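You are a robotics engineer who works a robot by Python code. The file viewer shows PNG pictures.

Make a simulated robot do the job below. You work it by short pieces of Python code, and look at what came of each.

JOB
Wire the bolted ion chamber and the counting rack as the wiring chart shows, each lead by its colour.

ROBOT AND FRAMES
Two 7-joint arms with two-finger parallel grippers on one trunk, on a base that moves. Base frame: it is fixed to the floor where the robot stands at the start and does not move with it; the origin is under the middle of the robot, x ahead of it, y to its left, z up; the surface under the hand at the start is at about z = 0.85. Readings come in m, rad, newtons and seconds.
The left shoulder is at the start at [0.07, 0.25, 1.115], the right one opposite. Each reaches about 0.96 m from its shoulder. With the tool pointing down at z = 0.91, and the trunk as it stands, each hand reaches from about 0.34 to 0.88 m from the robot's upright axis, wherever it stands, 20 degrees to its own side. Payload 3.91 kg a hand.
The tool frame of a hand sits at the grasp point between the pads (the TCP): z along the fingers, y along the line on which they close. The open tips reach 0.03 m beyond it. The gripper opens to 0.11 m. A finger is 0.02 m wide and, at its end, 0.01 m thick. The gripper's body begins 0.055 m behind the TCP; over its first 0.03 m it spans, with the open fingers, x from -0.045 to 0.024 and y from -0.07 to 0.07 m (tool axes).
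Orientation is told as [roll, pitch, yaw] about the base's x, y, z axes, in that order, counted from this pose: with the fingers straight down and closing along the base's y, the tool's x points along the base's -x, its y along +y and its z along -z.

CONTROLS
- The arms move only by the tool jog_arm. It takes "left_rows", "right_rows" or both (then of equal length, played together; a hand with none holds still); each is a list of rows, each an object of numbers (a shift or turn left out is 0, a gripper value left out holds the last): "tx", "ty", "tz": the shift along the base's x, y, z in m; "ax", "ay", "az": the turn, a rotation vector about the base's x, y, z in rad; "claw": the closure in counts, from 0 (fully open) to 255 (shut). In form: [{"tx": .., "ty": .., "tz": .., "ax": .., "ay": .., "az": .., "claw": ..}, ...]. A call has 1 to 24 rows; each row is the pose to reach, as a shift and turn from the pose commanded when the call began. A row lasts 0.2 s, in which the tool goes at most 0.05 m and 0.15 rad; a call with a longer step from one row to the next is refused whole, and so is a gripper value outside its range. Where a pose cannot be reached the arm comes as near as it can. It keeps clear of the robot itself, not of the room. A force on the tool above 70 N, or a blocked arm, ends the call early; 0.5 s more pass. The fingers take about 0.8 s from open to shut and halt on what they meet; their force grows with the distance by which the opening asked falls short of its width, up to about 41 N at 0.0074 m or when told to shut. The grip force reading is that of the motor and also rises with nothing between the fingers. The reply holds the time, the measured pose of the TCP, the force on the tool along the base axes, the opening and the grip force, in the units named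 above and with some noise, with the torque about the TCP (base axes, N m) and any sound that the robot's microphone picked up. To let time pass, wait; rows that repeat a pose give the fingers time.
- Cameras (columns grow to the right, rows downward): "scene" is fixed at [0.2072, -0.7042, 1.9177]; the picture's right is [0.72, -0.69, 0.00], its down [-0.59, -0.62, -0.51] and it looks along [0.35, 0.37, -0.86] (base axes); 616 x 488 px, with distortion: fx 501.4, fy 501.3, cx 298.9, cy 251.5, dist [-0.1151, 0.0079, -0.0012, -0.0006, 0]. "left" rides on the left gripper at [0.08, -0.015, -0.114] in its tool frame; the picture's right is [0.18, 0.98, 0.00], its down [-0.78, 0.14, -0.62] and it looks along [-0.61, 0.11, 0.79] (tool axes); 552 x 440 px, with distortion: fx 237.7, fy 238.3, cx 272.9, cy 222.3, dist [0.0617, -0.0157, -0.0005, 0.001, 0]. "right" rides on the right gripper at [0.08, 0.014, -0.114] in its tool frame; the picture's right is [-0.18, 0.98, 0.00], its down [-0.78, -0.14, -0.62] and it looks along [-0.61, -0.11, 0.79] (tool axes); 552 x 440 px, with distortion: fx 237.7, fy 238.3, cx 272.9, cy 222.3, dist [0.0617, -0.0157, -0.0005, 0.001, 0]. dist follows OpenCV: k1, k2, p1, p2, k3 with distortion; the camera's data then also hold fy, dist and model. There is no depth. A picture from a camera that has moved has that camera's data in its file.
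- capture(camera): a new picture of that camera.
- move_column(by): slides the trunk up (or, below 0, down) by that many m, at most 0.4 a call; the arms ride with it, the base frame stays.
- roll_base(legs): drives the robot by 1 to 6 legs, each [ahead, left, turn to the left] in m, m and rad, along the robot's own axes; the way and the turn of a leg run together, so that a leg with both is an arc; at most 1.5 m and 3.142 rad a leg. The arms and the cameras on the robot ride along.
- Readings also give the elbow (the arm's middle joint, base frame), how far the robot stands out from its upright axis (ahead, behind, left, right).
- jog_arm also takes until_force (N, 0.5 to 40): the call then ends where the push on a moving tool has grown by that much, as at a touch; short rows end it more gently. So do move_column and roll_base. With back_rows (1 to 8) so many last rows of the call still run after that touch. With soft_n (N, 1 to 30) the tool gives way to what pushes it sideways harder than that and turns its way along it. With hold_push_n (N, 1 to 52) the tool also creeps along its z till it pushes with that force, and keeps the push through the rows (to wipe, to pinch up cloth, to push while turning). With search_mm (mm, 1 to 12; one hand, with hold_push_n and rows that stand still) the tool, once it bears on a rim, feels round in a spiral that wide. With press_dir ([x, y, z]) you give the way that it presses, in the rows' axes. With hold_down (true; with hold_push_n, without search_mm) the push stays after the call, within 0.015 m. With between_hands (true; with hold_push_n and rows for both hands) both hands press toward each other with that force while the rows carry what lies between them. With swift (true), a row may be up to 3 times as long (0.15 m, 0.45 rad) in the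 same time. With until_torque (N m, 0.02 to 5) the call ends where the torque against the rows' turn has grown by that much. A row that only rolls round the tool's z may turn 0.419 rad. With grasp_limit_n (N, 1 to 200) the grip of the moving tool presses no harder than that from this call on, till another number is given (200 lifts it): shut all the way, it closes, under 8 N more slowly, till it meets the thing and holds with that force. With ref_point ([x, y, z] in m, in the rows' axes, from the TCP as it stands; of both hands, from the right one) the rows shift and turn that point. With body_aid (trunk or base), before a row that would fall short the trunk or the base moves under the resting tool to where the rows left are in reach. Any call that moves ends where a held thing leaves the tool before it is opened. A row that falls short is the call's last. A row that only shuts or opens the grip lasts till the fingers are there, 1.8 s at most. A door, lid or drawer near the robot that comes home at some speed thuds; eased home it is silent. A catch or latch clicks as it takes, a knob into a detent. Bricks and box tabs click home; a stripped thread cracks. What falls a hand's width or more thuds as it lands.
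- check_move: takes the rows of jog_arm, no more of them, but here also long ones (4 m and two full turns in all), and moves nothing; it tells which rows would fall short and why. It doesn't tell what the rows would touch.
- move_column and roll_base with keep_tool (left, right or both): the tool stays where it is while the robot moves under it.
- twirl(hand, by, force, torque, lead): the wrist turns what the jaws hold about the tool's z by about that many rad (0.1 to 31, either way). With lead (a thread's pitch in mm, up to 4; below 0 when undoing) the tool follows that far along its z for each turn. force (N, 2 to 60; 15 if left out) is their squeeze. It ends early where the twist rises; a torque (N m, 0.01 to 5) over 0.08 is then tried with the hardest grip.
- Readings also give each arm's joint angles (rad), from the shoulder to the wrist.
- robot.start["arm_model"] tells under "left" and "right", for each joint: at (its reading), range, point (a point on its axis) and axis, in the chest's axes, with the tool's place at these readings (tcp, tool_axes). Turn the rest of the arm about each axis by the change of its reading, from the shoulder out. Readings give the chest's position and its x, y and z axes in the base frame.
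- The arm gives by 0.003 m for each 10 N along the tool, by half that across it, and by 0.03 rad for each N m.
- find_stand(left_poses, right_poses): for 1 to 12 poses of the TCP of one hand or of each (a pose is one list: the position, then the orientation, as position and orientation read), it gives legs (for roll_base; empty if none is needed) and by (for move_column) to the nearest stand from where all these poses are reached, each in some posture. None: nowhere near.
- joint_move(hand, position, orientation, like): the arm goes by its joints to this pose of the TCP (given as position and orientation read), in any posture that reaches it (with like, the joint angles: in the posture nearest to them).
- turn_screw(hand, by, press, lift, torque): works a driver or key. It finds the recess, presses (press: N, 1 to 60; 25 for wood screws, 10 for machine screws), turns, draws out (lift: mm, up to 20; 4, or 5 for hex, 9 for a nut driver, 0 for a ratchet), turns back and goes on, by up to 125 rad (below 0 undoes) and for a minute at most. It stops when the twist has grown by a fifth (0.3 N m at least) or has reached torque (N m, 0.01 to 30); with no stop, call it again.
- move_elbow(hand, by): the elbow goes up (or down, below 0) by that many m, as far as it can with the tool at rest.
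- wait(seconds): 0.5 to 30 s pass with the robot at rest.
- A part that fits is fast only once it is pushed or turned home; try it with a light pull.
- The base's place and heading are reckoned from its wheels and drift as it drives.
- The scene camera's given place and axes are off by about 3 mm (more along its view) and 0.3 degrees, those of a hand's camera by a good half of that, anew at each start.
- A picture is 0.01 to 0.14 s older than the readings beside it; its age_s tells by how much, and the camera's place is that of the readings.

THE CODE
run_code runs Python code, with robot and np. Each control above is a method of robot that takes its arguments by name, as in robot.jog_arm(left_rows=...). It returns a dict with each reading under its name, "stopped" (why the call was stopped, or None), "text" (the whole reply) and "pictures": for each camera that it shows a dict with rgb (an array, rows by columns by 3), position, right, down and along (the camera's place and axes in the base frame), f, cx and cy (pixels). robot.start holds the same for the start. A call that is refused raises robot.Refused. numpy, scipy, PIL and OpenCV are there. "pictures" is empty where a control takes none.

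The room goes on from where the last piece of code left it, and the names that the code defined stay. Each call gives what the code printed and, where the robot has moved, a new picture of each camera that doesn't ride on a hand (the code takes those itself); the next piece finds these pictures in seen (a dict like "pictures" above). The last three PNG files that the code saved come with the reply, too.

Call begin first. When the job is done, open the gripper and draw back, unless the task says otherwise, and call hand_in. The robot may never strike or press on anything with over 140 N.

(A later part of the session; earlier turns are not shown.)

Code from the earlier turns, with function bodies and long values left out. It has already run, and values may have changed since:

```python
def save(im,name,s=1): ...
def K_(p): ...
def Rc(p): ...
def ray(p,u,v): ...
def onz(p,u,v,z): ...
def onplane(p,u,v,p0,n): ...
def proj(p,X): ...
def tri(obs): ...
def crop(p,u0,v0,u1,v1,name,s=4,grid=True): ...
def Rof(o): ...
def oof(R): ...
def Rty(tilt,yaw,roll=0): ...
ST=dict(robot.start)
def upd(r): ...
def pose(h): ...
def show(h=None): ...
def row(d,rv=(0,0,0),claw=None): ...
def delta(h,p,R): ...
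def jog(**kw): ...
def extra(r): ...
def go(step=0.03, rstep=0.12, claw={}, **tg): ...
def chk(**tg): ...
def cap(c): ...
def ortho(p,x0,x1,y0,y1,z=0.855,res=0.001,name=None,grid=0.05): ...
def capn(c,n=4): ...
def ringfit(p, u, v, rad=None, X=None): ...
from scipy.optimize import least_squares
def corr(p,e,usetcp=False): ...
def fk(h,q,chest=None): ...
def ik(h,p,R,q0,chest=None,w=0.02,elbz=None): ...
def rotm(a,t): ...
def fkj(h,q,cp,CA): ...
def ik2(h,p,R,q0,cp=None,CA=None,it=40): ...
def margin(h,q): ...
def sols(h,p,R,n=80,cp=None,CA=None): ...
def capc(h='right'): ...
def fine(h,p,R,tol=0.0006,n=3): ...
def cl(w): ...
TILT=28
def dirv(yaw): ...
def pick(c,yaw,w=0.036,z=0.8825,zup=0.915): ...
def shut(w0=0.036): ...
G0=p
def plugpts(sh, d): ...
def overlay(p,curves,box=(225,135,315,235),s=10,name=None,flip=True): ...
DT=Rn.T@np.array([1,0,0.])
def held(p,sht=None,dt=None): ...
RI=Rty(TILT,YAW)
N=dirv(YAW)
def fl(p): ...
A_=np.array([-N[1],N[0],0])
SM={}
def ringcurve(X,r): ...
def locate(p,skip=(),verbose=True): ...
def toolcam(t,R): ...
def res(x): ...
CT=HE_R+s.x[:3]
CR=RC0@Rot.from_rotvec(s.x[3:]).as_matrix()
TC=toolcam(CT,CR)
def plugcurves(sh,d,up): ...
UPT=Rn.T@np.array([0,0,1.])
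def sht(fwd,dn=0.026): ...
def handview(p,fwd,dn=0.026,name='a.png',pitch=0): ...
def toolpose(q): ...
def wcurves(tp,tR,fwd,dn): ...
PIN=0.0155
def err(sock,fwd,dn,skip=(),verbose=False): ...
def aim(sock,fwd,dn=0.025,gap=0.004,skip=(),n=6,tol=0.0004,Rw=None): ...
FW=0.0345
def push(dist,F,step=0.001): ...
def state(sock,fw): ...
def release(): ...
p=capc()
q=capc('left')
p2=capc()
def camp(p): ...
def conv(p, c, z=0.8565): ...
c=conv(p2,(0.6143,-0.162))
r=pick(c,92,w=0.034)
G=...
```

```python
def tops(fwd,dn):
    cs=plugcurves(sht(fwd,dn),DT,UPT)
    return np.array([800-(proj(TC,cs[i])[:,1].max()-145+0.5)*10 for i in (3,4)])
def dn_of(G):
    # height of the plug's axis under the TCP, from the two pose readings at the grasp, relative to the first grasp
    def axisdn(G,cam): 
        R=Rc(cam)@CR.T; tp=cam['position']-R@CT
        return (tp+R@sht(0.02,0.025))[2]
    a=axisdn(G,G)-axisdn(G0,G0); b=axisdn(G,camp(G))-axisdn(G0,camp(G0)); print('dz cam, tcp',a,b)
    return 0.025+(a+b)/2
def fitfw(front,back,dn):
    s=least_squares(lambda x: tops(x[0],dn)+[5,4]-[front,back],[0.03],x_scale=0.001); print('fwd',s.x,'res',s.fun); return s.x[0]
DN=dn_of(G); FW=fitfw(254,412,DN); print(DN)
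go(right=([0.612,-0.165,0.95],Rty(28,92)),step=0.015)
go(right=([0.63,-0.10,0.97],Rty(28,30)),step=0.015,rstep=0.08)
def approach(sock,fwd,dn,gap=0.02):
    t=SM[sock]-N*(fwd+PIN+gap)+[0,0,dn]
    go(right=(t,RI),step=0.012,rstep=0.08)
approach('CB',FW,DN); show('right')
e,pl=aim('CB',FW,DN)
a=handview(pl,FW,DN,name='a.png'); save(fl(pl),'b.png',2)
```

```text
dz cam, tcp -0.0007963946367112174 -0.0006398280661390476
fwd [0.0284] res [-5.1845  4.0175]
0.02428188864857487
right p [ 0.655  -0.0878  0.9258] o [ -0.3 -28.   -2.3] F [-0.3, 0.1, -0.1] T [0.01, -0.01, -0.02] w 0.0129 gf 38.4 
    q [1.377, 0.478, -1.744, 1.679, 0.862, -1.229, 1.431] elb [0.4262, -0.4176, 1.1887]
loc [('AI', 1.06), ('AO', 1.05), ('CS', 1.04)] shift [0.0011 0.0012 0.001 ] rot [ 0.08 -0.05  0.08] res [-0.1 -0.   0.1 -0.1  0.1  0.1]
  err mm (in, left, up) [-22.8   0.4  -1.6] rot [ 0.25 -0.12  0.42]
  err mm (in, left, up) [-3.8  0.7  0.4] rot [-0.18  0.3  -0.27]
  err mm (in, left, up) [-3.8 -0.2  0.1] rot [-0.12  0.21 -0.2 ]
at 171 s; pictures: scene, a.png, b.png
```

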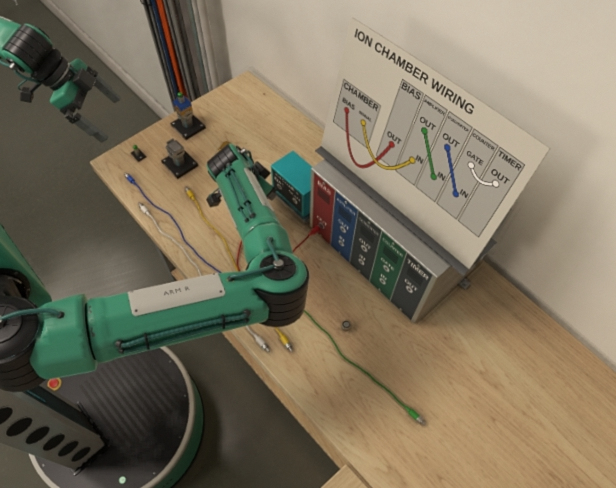

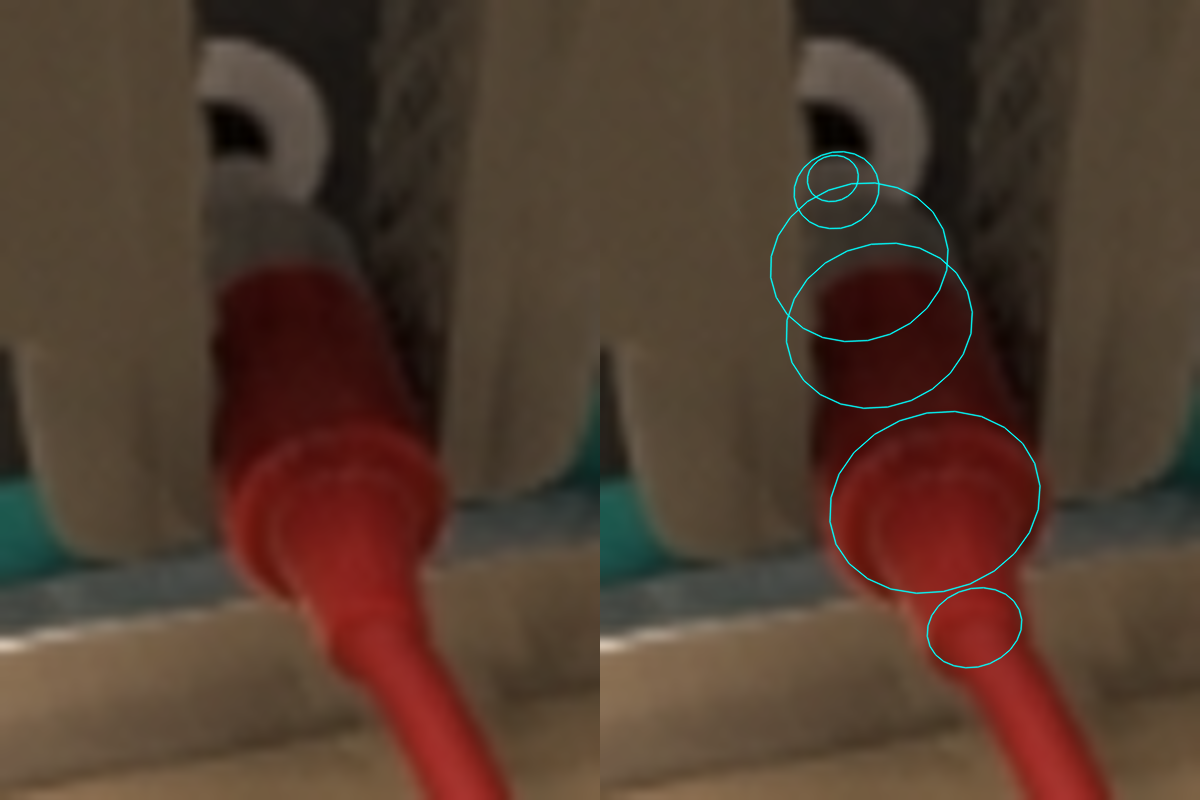

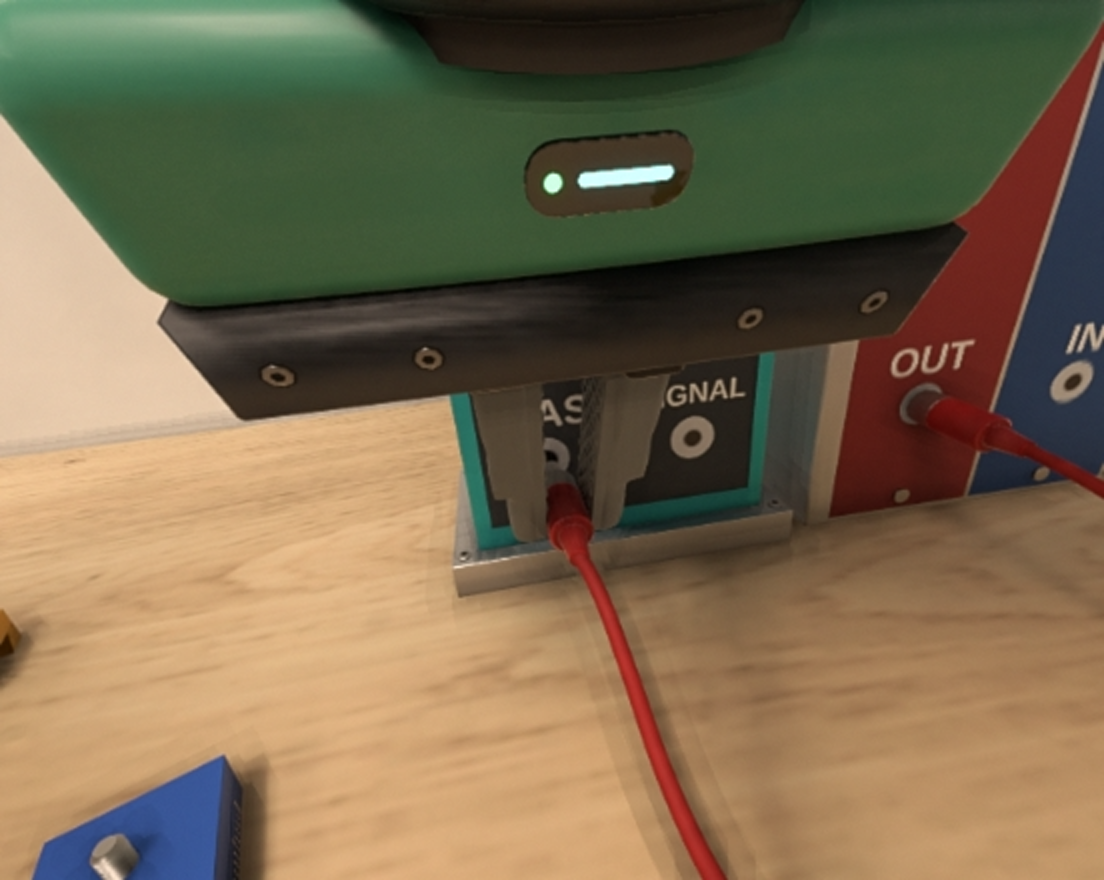

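```python
DN+=0.0007
def push(dist,F,step=0.001):
    k=int(round(dist/step)); p0=pose('right')[0]
    r=upd(robot.jog_arm(right_rows=[row(N*step*(j+1)) for j in range(k)],until_force=F))
    d=pose('right')[0]-p0; f=np.array(ST['right_ft_force'])
    print('  push: moved',(np.array([d@N,d@A_,d[2]])*1000).round(1),'F',np.array([f@N,f@A_,f[2]]).round(1),'T',ST['right_wrist_torque'],'w',ST['right_width'],'stop' if r['stopped'] else '','HEARD '+str(r.get('heard')))
    return r
def state(sock,fw,dn):
    e,pl,tp,tR=err(sock,fw,dn); upd(robot.wait(seconds=0.5)); f=np.array(ST['right_ft_force'])
    print('  depth',(e*1000).round(1),'F',np.array([f@N,f@A_,f[2]]).round(1)); return e,f@N,pl
e,pl=aim('CB',FW,DN)
r=push(0.012,5); e,f,pl=state('CB',FW,DN)
if e[0]>0.003:
    r=push(0.016,22); e,f,pl=state('CB',FW,DN)
a=handview(pl,FW,DN,name='a.png')
```

```text
loc [('AI', 1.06), ('CS', 1.04)] shift [0.0004 0.0007 0.0005] rot [-0.01  0.01  0.04] res [-0. -0.  0.  0.]
  err mm (in, left, up) [-3.8 -0.2 -0.6] rot [-0.12  0.21 -0.2 ]
  err mm (in, left, up) [-3.9 -0.1 -0.5] rot [-0.13  0.22 -0.2 ]
  err mm (in, left, up) [-4.2  0.4  0.5] rot [-0.14  0.21 -0.21]
  err mm (in, left, up) [-4.3  0.5  0.4] rot [-0.14  0.2  -0.21]
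  err mm (in, left, up) [-4.   0.   0.1] rot [-0.14  0.21 -0.21]
  push: moved [9.4 0.8 1.1] F [0.4 1.7 1.9] T [0.04, -0.1, 0.11] w 0.0129 stop HEARD None
  depth [4.3 0.5 1.2] F [0.3 1.5 2.9]
  push: moved [9.3 0.1 1.3] F [-16.3   1.5   6.4] T [0.04, 0.22, 0.01] w 0.0129  HEARD snap
  depth [14.6  0.   0.6] F [-16.2   0.7   6.4]
at 184 s; pictures: scene, a.png
```

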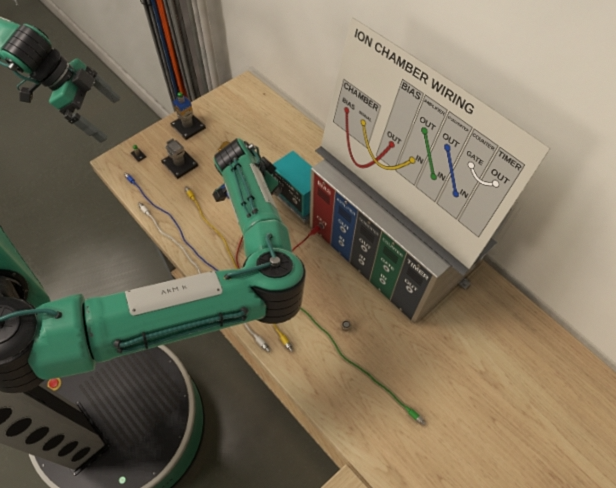

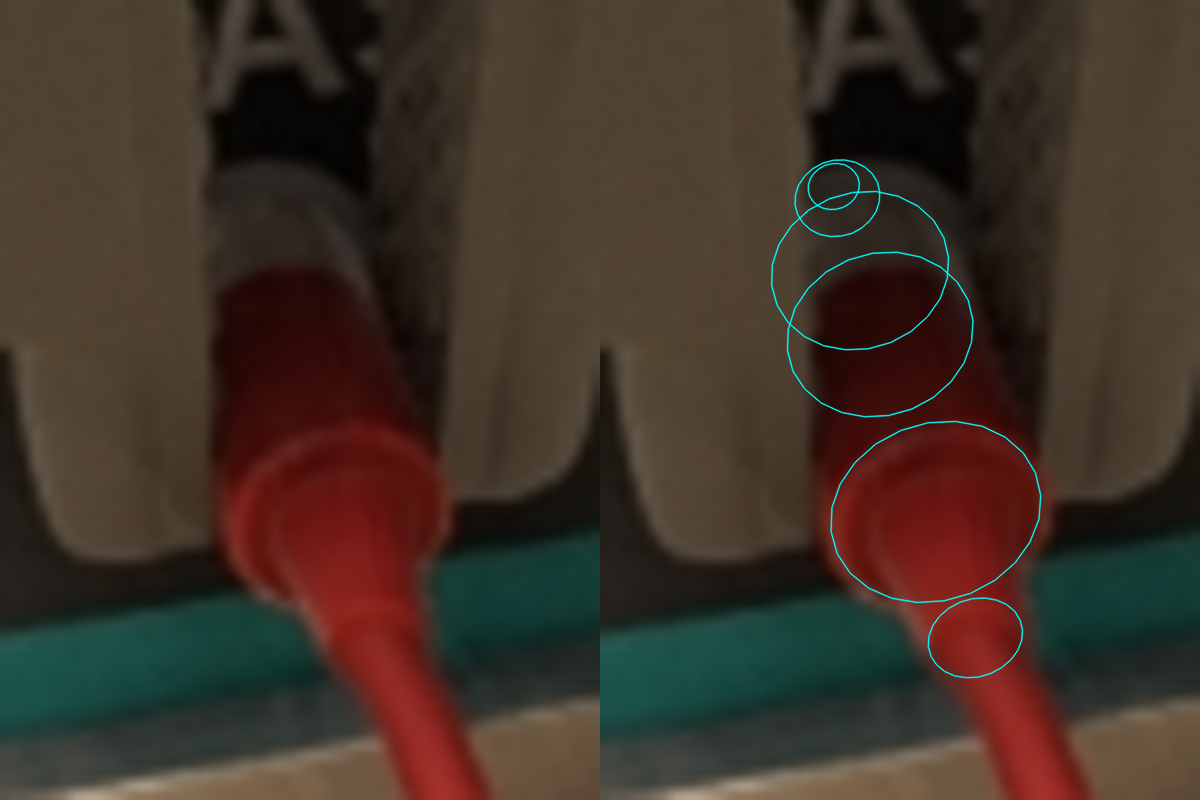

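```python
def pulltest(sock,fw,dn):
    e0,f,pl=state(sock,fw,dn)
    for i in range(8):
        s=0.0015 if f>-6 else 0.003
        fz=ST['right_ft_force'][2]
        jog(right_rows=[row(-N*s/2),row(-N*s+np.array([0,0,np.clip(fz,-4,4)*0.0001]))]); e,f,pl=state(sock,fw,dn)
        if f>3 or e[0]<e0[0]-0.0015: break
    ok=f>3 and e[0]>e0[0]-0.0015
    s=max(f,0)*0.00045; jog(right_rows=[row(N*s/2),row(N*s)]); print('holds' if ok else 'NOT HELD')
    return ok
def overview(name='b.png'):
    go(right=([0.52,-0.27,1.17],Rty(0,0))); p=capc(); 
    a=ortho(camp(p),0.36,0.76,-0.75,0.35,z=0.856)
    return p,a
if pulltest('CB',FW,DN):
    release(); p1=capc()
    p,a=overview(); save(fl(p),'a.png',2); save(a,'b.png'); show('right')
```

```text
depth [14.6  0.1  0.6] F [-15.3   1.1   5.6]
  depth [14.1  0.4  1. ] F [-7.8  2.7  4. ]
  depth [14.4  0.2  0.9] F [0.7 2.6 2.2]
  depth [14.3  0.2  0.9] F [ 4.   5.  -0.9]
holds
right p [ 0.5217 -0.2684  1.1688] o [-0.4  0.1 -0.1] F [-0.1, -0.2, -0.8] T [0.03, -0.05, 0.01] w 0.0296 gf 0.0 
    q [1.733, 0.967, -1.487, 1.967, 1.738, -1.74, 1.021] elb [0.3091, -0.5672, 1.2959]
at 197 s; pictures: scene, a.png, b.png
```

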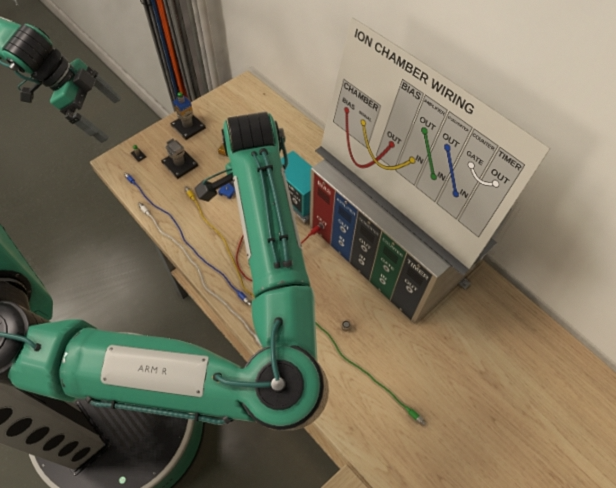

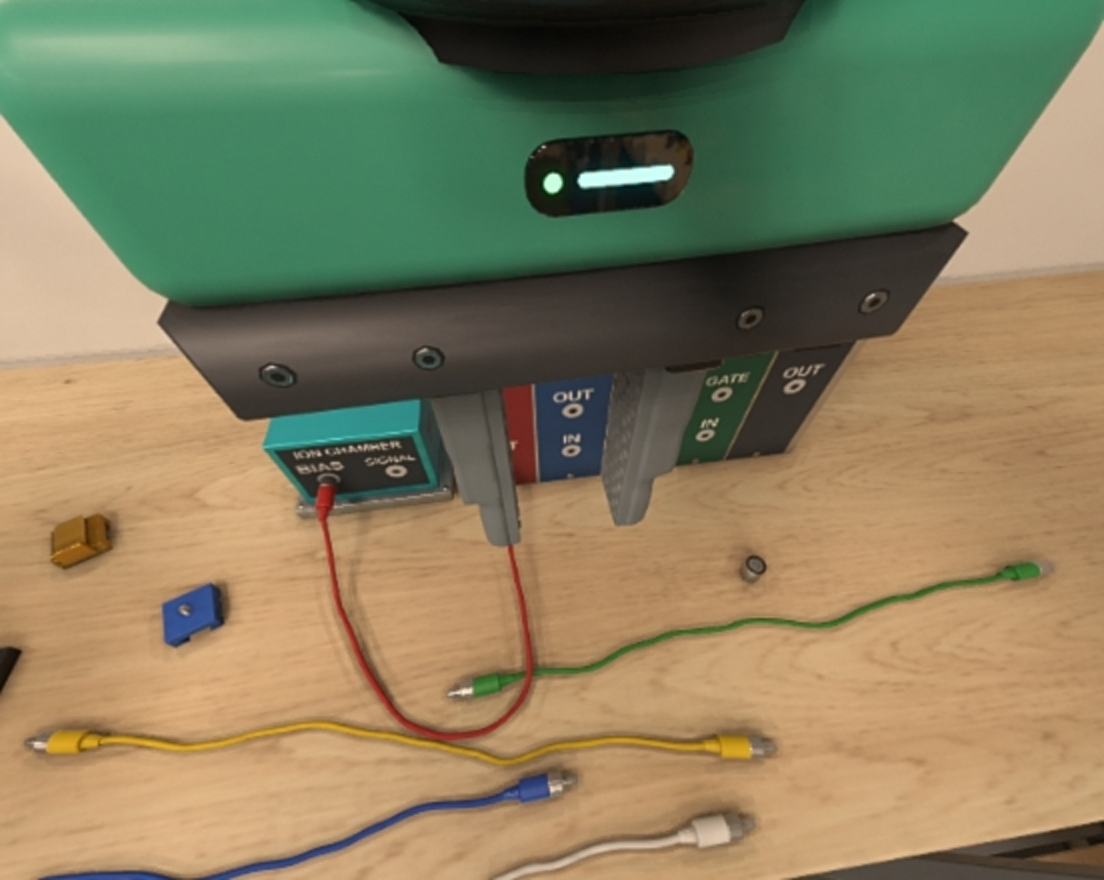

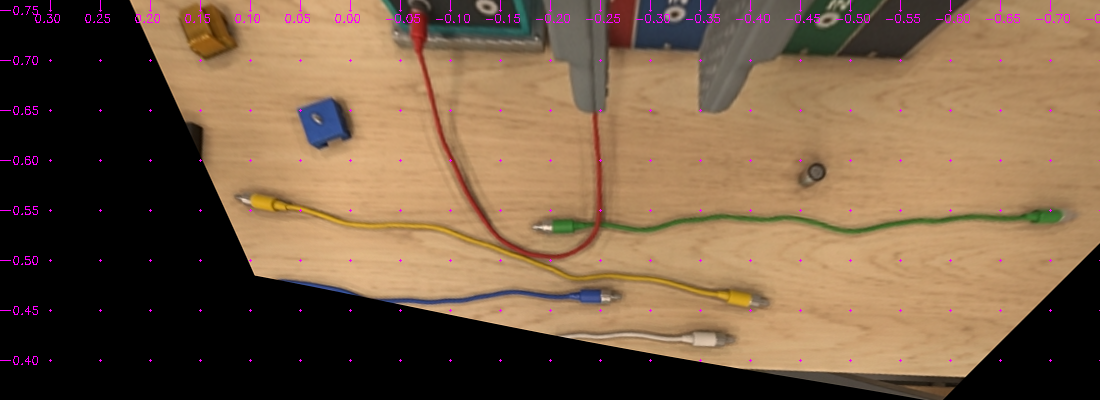

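```python
def hover(c,yaw,z=0.935,via=True):
    t=np.array([c[0],c[1],0])-0.0088*dirv(yaw)
    if via: go(right=(t+[0,0,1.02],Rty(TILT,yaw)),claw={'right':cl(0.034)})
    go(right=(t+[0,0,z],Rty(TILT,yaw)),claw={'right':cl(0.034)},step=0.02); show('right')
    p=camp(capc())
    a=ortho(p,c[0]-0.05,c[0]+0.05,c[1]-0.06,c[1]+0.06,z=0.8565,res=0.00015,grid=0.01,name='b.png'); save(fl(p),'a.png')
    return p
print(chk(right=([0.459,-0.38,1.02],Rty(28,-98))))
p=hover((0.459,-0.388),-98)
```

```text
every row is in reach
right p [ 0.4599 -0.3787  0.9335] o [ -0.1 -28.  -97.6] F [-0.2, 0.2, -0.8] T [0.02, 0.01, 0.0] w 0.0337 gf 0.1 
    q [1.433, 1.061, -1.829, 2.077, 1.145, -1.735, 2.78] elb [0.2815, -0.59, 1.2174]
at 202 s; pictures: scene, b.png, a.png
```

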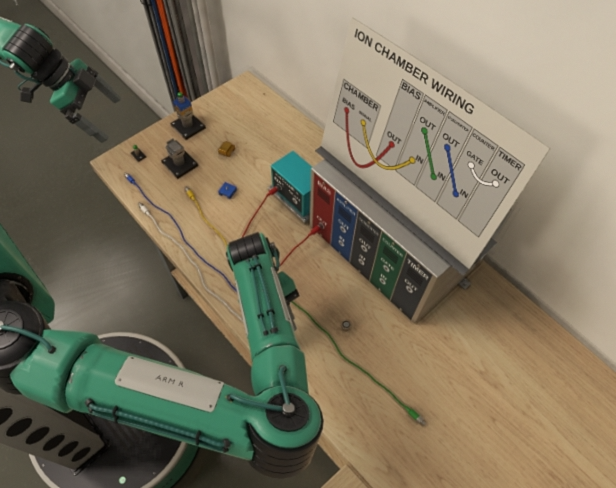

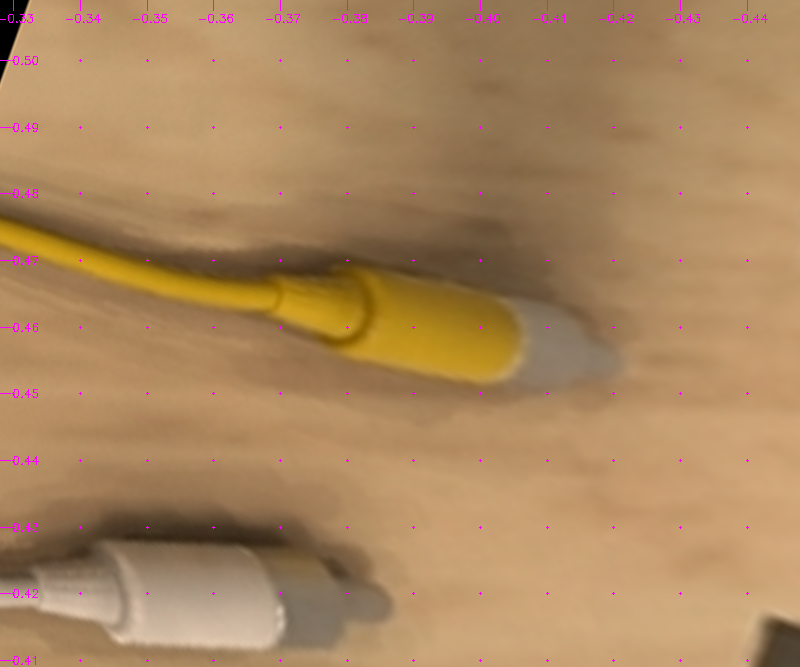

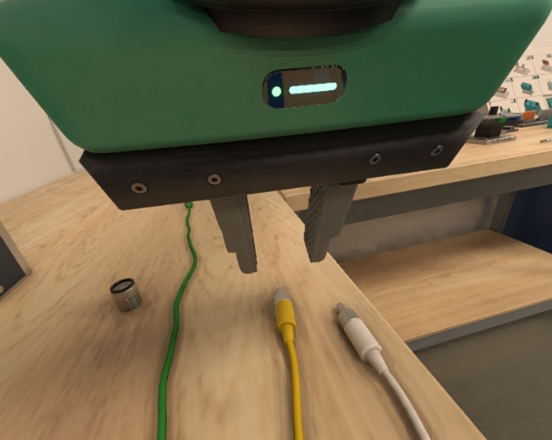

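```python
r=pick((0.461,-0.385),-101,w=0.032)
if not r['stopped']:
    shut(0.032); G=capc(); DN=dn_of(G); print(DN); _=handview(G,0.031,DN)
```

```text
right p [ 0.4607 -0.3747  0.8827] o [  -0.2  -27.7 -100.9] F [0.7, -0.3, 0.6] T [-0.01, 0.0, -0.02] w 0.0316 gf 0.0 
    q [1.332, 1.011, -1.836, 1.991, 1.101, -1.669, 2.843] elb [0.2901, -0.5763, 1.1906]
right p [ 0.4604 -0.3742  0.8832] o [  -0.1  -28.  -100.6] F [-0.4, -0.5, -0.8] T [-0.02, 0.0, 0.02] w 0.0124 gf 38.0 
    q [1.332, 1.009, -1.838, 1.995, 1.094, -1.674, 2.843] elb [0.2903, -0.5783, 1.1892]
dz cam, tcp -0.0008250263506434097 0.0005798722474071871
0.02487742294838189
at 212 s; pictures: scene, a.png
```

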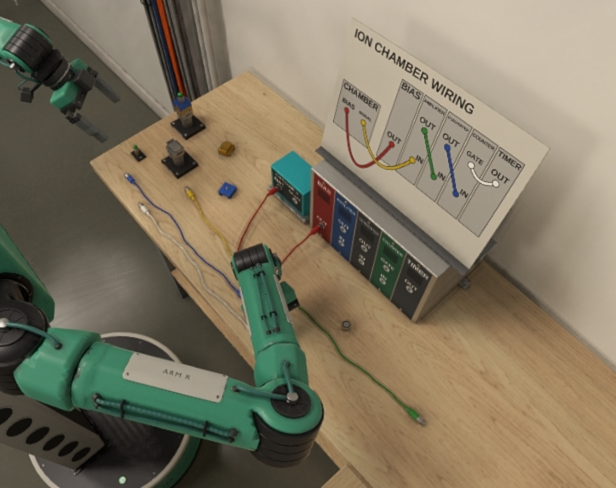

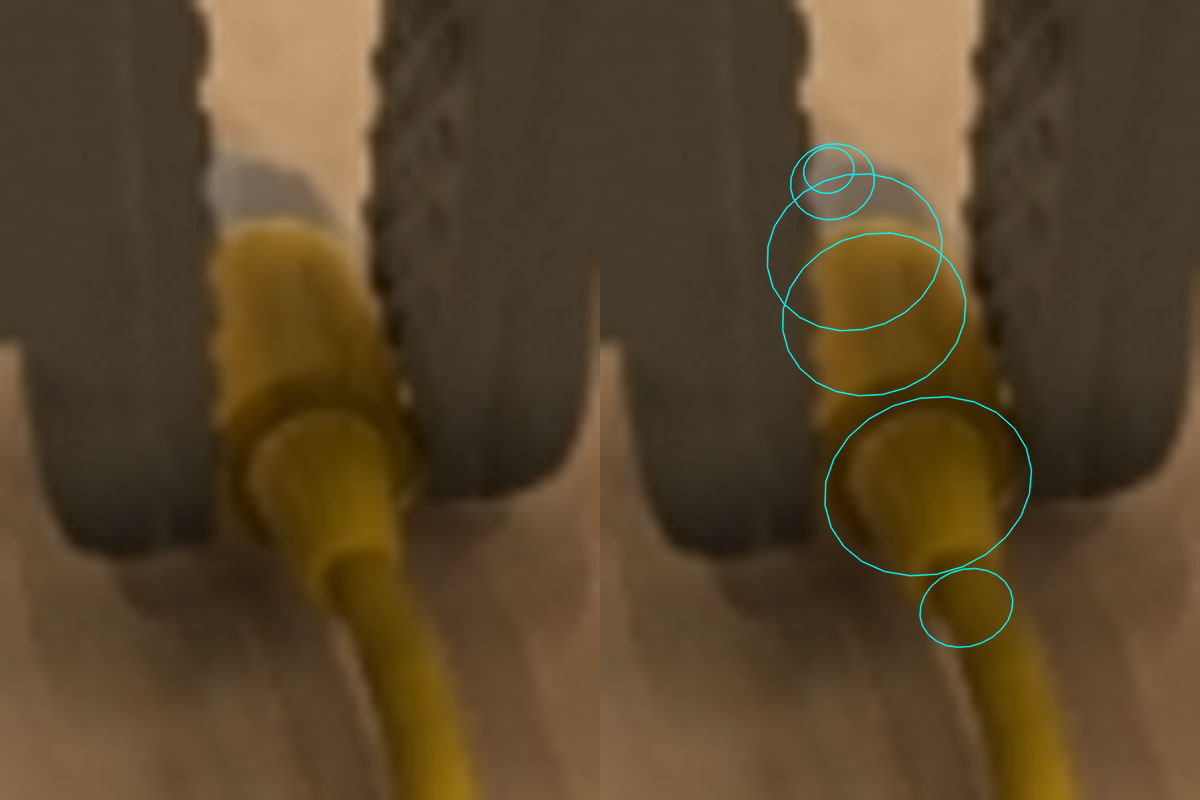

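```python
FW=fitfw(218,375,DN)
go(right=([0.455,-0.37,0.92],Rty(28,-100)),step=0.015)
go(right=([0.44,-0.34,1.04],Rty(28,-85)),step=0.02)
q1=capc('left')
go(right=([0.52,-0.28,1.08],Rty(28,-40)),step=0.02,rstep=0.08)
q2=capc('left')
save(np.vstack([fl(q1)[150:400],fl(q2)[150:400]]),'a.png',2); show('right')
```

```text
fwd [0.034] res [-0.0132  0.0103]
right p [ 0.5188 -0.2813  1.0795] o [ -0.1 -28.  -40.2] F [0.4, -0.5, -0.6] T [-0.01, 0.01, -0.01] w 0.0124 gf 38.0 
    q [1.677, 0.965, -1.7, 2.224, 1.136, -1.684, 1.944] elb [0.3121, -0.5669, 1.2726]
at 219 s; pictures: scene, a.png
```

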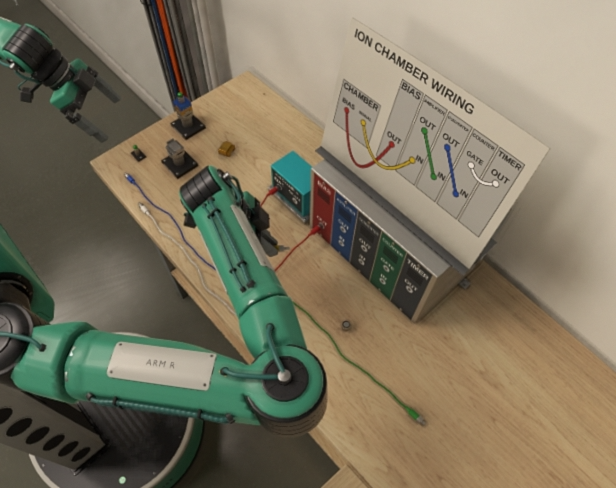

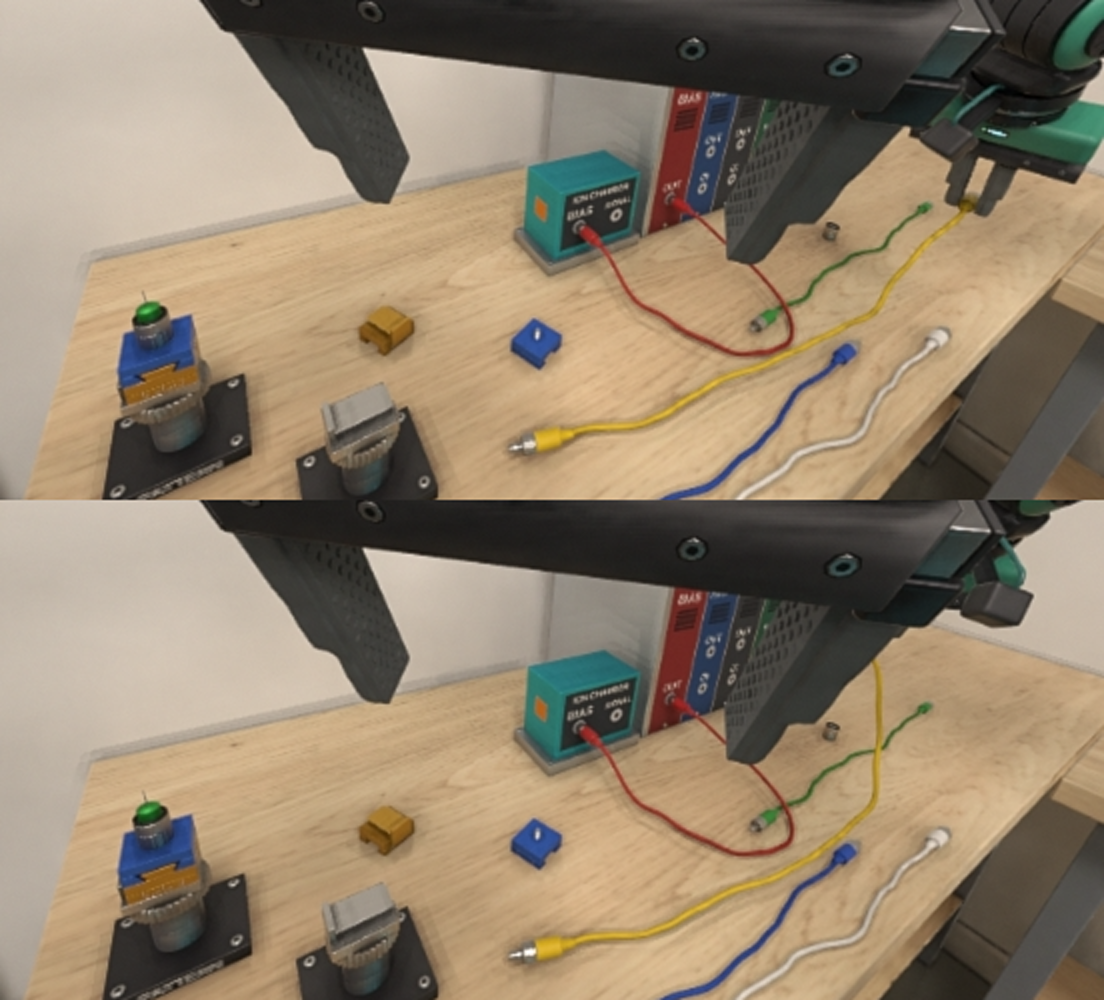

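```python
go(right=([0.62,-0.31,1.04],RI),step=0.015,rstep=0.08)
approach('AI',FW,DN,gap=0.015)
e,pl=aim('AI',FW,DN,gap=0.002)
a=handview(pl,FW,DN,name='a.png'); q=capc('left'); save(np.hstack([fl(pl),fl(q)]),'b.png')
```

```text
loc [('VI', 1.03), ('CI', 1.03), ('TO', 1.04), ('CS', 1.04)] shift [ 0.0009  0.0002 -0.0002] rot [ 0.1   0.05 -0.02] res [-0.1 -0.2 -0.  -0.1  0.1  0.1  0.   0.1]
  err mm (in, left, up) [-16.7   1.6  -1.1] rot [ 0.2   0.12 -0.16]
  err mm (in, left, up) [-3.6 -0.6  0. ] rot [ 0.19  0.15 -0.18]
  err mm (in, left, up) [-1.4 -0.3 -0.3] rot [ 0.18  0.09 -0.16]
  err mm (in, left, up) [-1.8  0.9  0.6] rot [ 0.18  0.14 -0.16]
  err mm (in, left, up) [-2.  -0.3 -0.6] rot [ 0.19  0.14 -0.17]
  err mm (in, left, up) [-2.3 -0.5 -0.8] rot [ 0.19  0.14 -0.17]
at 231 s; pictures: scene, a.png, b.png
```

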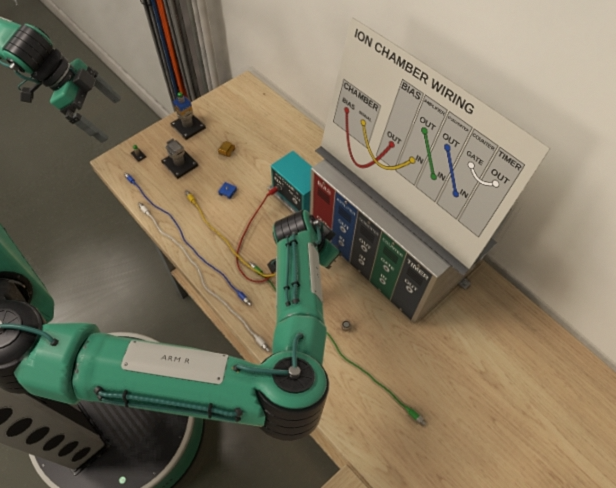

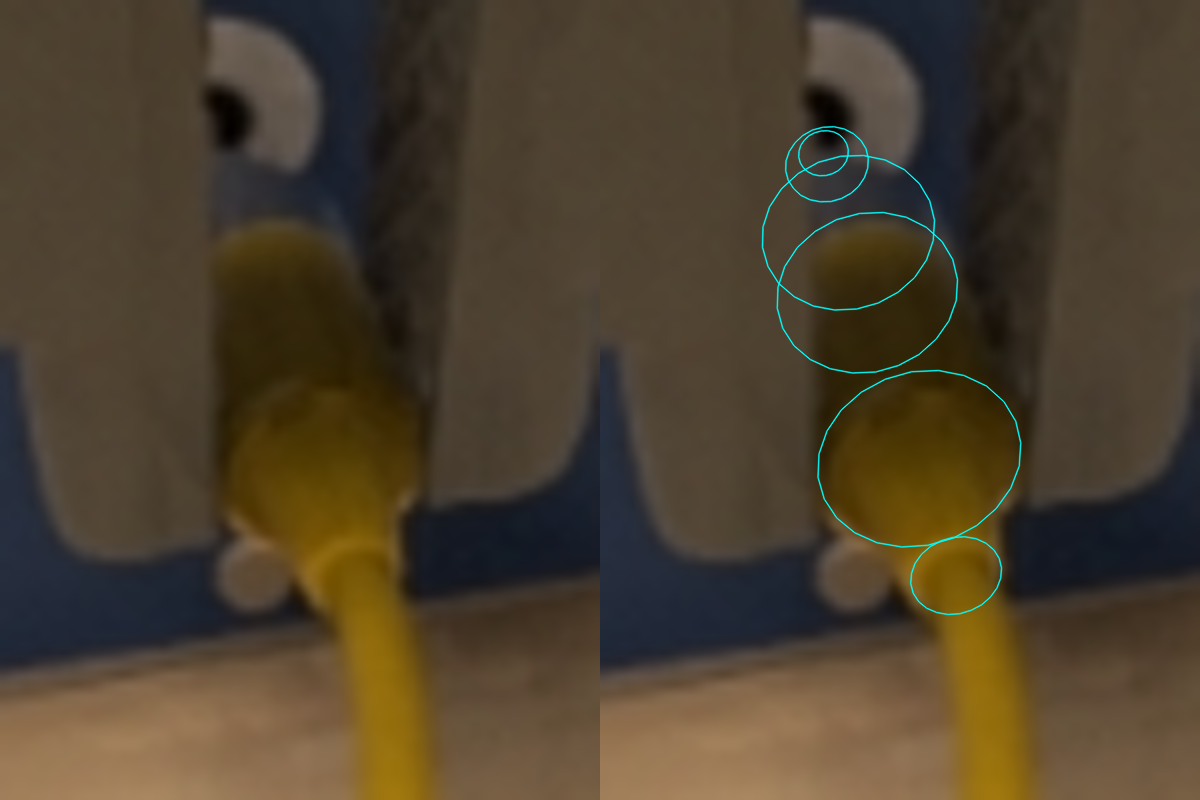

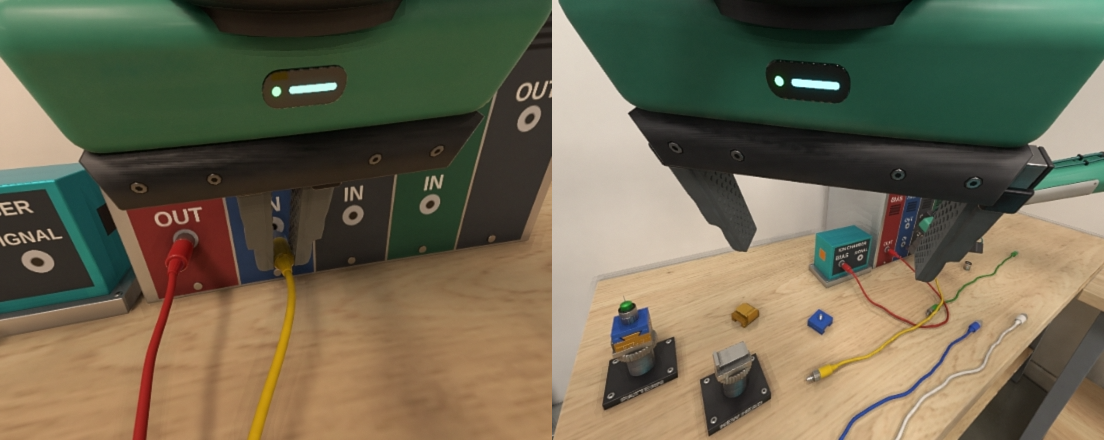

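```python
DN+=0.0005
e,f,pl=state('AI',FW,DN)
r=push(0.012,5); e,f,pl=state('AI',FW,DN)
a=handview(pl,FW,DN,name='a.png')
```

```text
depth [-2.   0.2 -0.4] F [-0.1  0.1  0.7]
  push: moved [7.9 1.  2.6] F [ 1.1 -0.4  0.4] T [-0.02, -0.03, 0.0] w 0.0123 stop HEARD None
  depth [6.2 0.3 0.5] F [-0.5 -0.  -0.2]
at 236 s; pictures: scene, a.png
```

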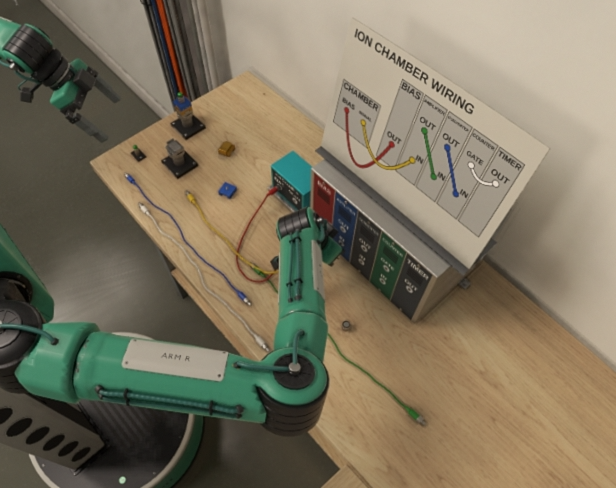

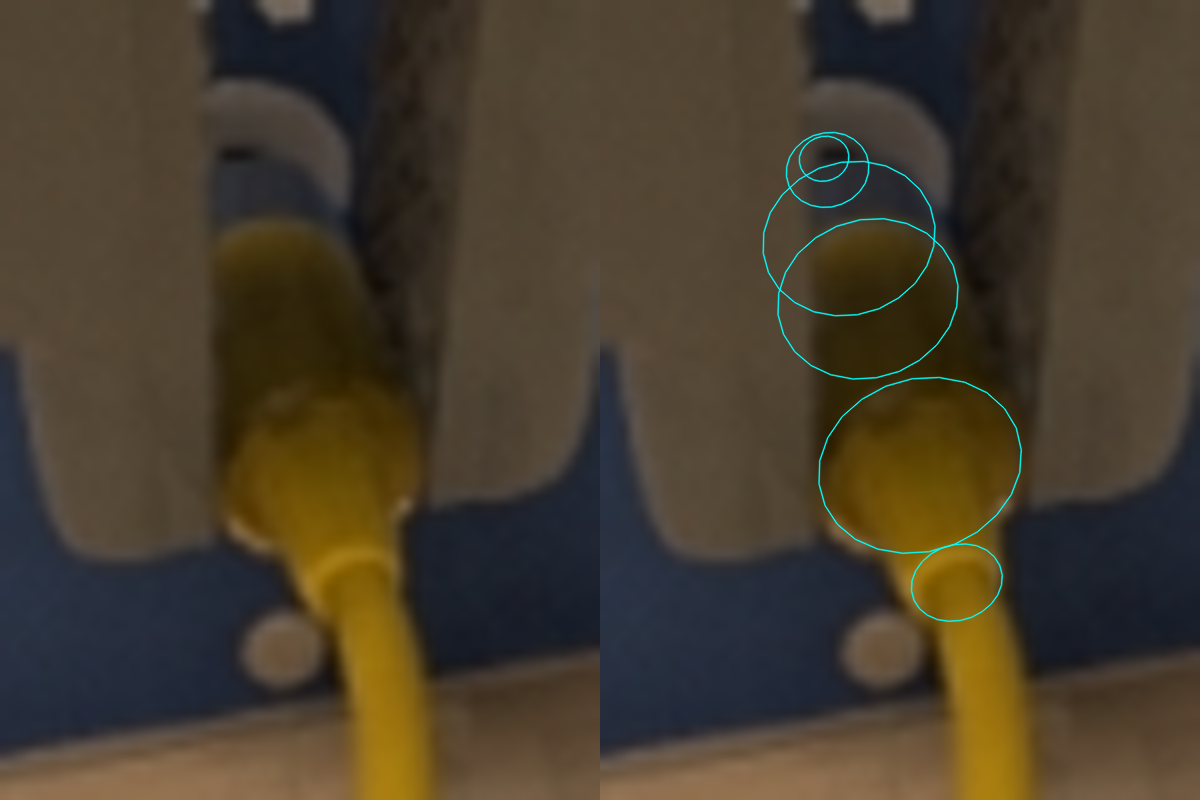

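```python
r=push(0.015,20); e,f,pl=state('AI',FW,DN)
a=handview(pl,FW,DN,name='a.png')
```

```text
push: moved [10.5 -0.3  1.8] F [-14.4   2.1   1. ] T [0.06, 0.37, 0.1] w 0.0125  HEARD snap
  depth [15.8  0.3  0.6] F [-10.8   1.7   2. ]
at 241 s; pictures: scene, a.png
```

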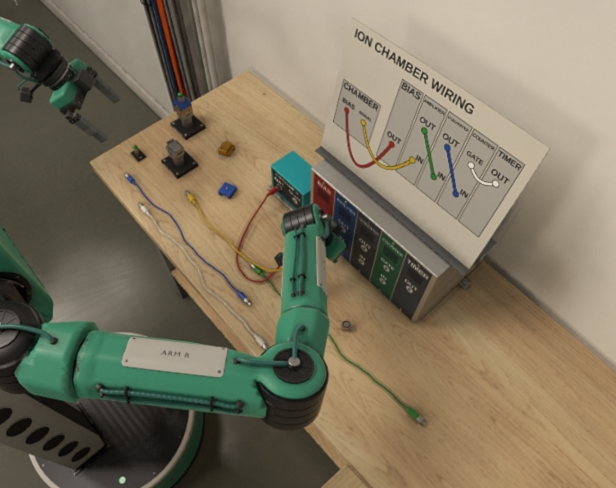

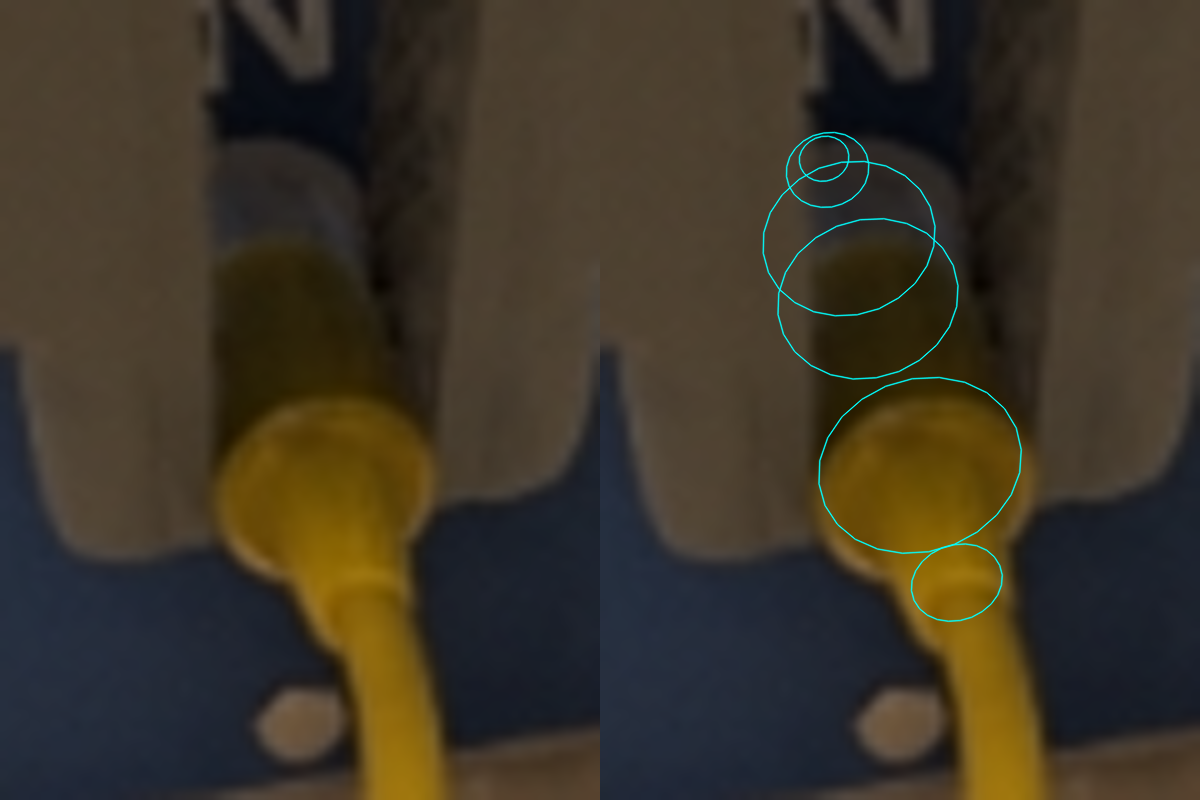

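```python
if pulltest('AI',FW,DN):
    release(); p1=capc()
    p,a=overview(); save(np.hstack([fl(p1),fl(p)]),'a.png'); save(a,'b.png'); show('right')
```

```text
depth [16.9  0.4  0.9] F [-9.3  1.4  1.2]
  depth [16.9  0.4  1. ] F [-4.7  2.2  1.8]
  depth [16.8  0.4  1. ] F [2.9 2.  0. ]
  depth [16.8  0.4  1.1] F [7.1 2.8 0. ]
holds
right p [ 0.5205 -0.2692  1.1699] o [ 0.  -0.3 -0.1] F [-0.4, 0.8, 0.0] T [0.01, -0.01, 0.02] w 0.0303 gf 0.0 
    q [1.84, 0.977, -1.607, 1.977, 1.773, -1.676, 1.009] elb [0.3022, -0.5718, 1.3184]
at 254 s; pictures: scene, a.png, b.png
```

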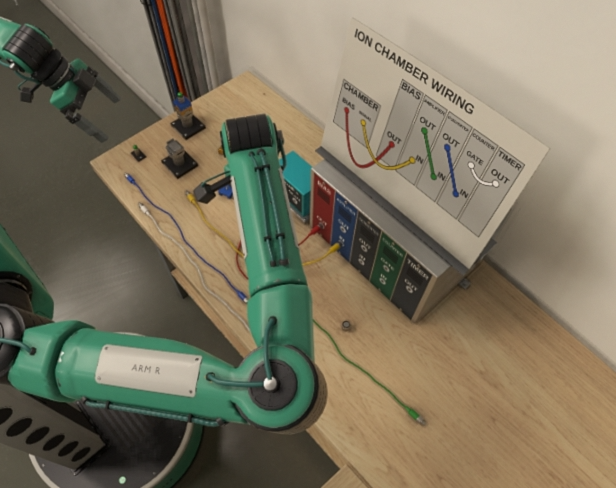

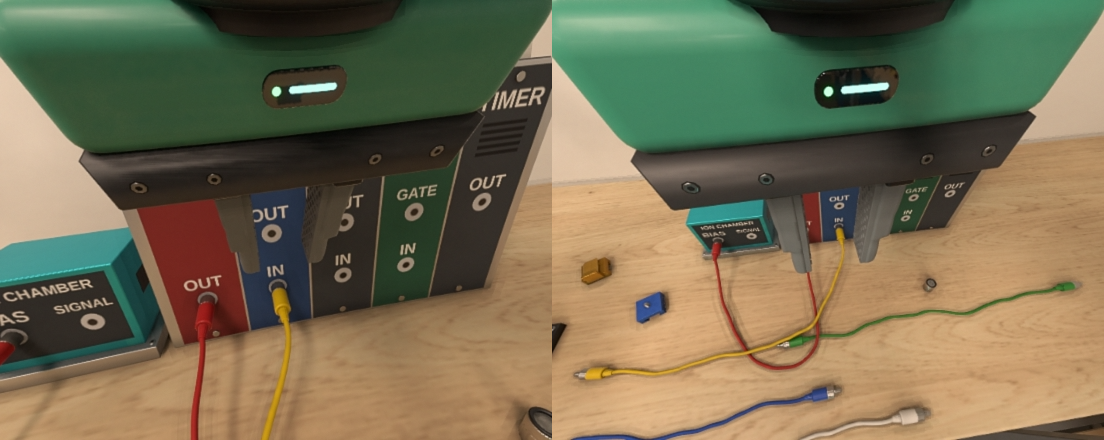

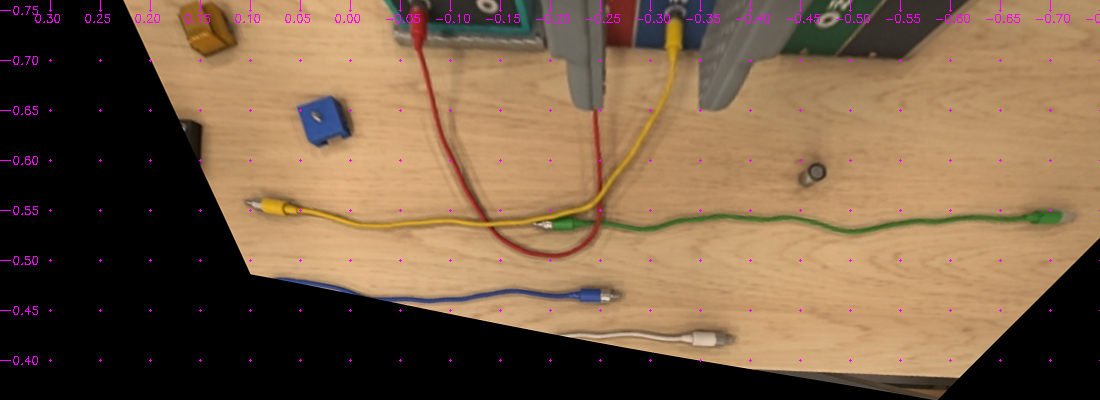

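```python
p=hover((0.542,-0.697),-88)
```

```text
SHORT right [-0.0015  0.0039  0.0023] [-0.0004 -0.008   0.0033] 37, 1.354, -1.815, 1.51, 1.108, -1.473, 1.758]
right_elbow: [0.1763, -0.6358, 1.2533]
right joints allow a turn about the tool's z of: [1.222, -4.712]
trunk travel left (down, up): [-0.688, 0.252]
robot x, y, heading: [0.0021, -0.0038, 0.002]
stands out: [0.6, 0.29, 0.656, 0.715]
chest position: [0.0049, -0.0026, 1.2515]
chest axes: [[1.0, 0.0, -0.0033], [0.0, 1.0, 0.0011], [0.0033, -0.0011, 1.0]]
SHORT right [ 0.0041 -0.0015  0.0014] [ 0.0012  0.0027 -0.0013] 6, 1.316, -1.868, 1.477, 1.08, -1.299, 1.862]
right_elbow: [0.1894, -0.6305, 1.2393]
right joints allow a turn about the tool's z of: [1.047, -4.887]
trunk travel left (down, up): [-0.688, 0.252]
robot x, y, heading: [0.0021, -0.0038, 0.002]
stands out: [0.595, 0.29, 0.656, 0.711]
chest position: [0.0051, -0.002, 1.2539]
chest axes: [[1.0, 0.0, -0.0032], [0.0, 1.0, 0.0009], [0.0032, -0.0009, 1.0]]
right p [ 0.5376 -0.6867  0.9336] o [  0.2 -28.1 -88. ] F [0.6, -0.2, -0.1] T [0.04, -0.01, -0.01] w 0.0344 gf 0.0 
    q [1.496, 1.316, -1.868, 1.477, 1.08, -1.299, 1.862] elb [0.1894, -0.6305, 1.2393]
at 260 s; pictures: scene, b.png, a.png
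```

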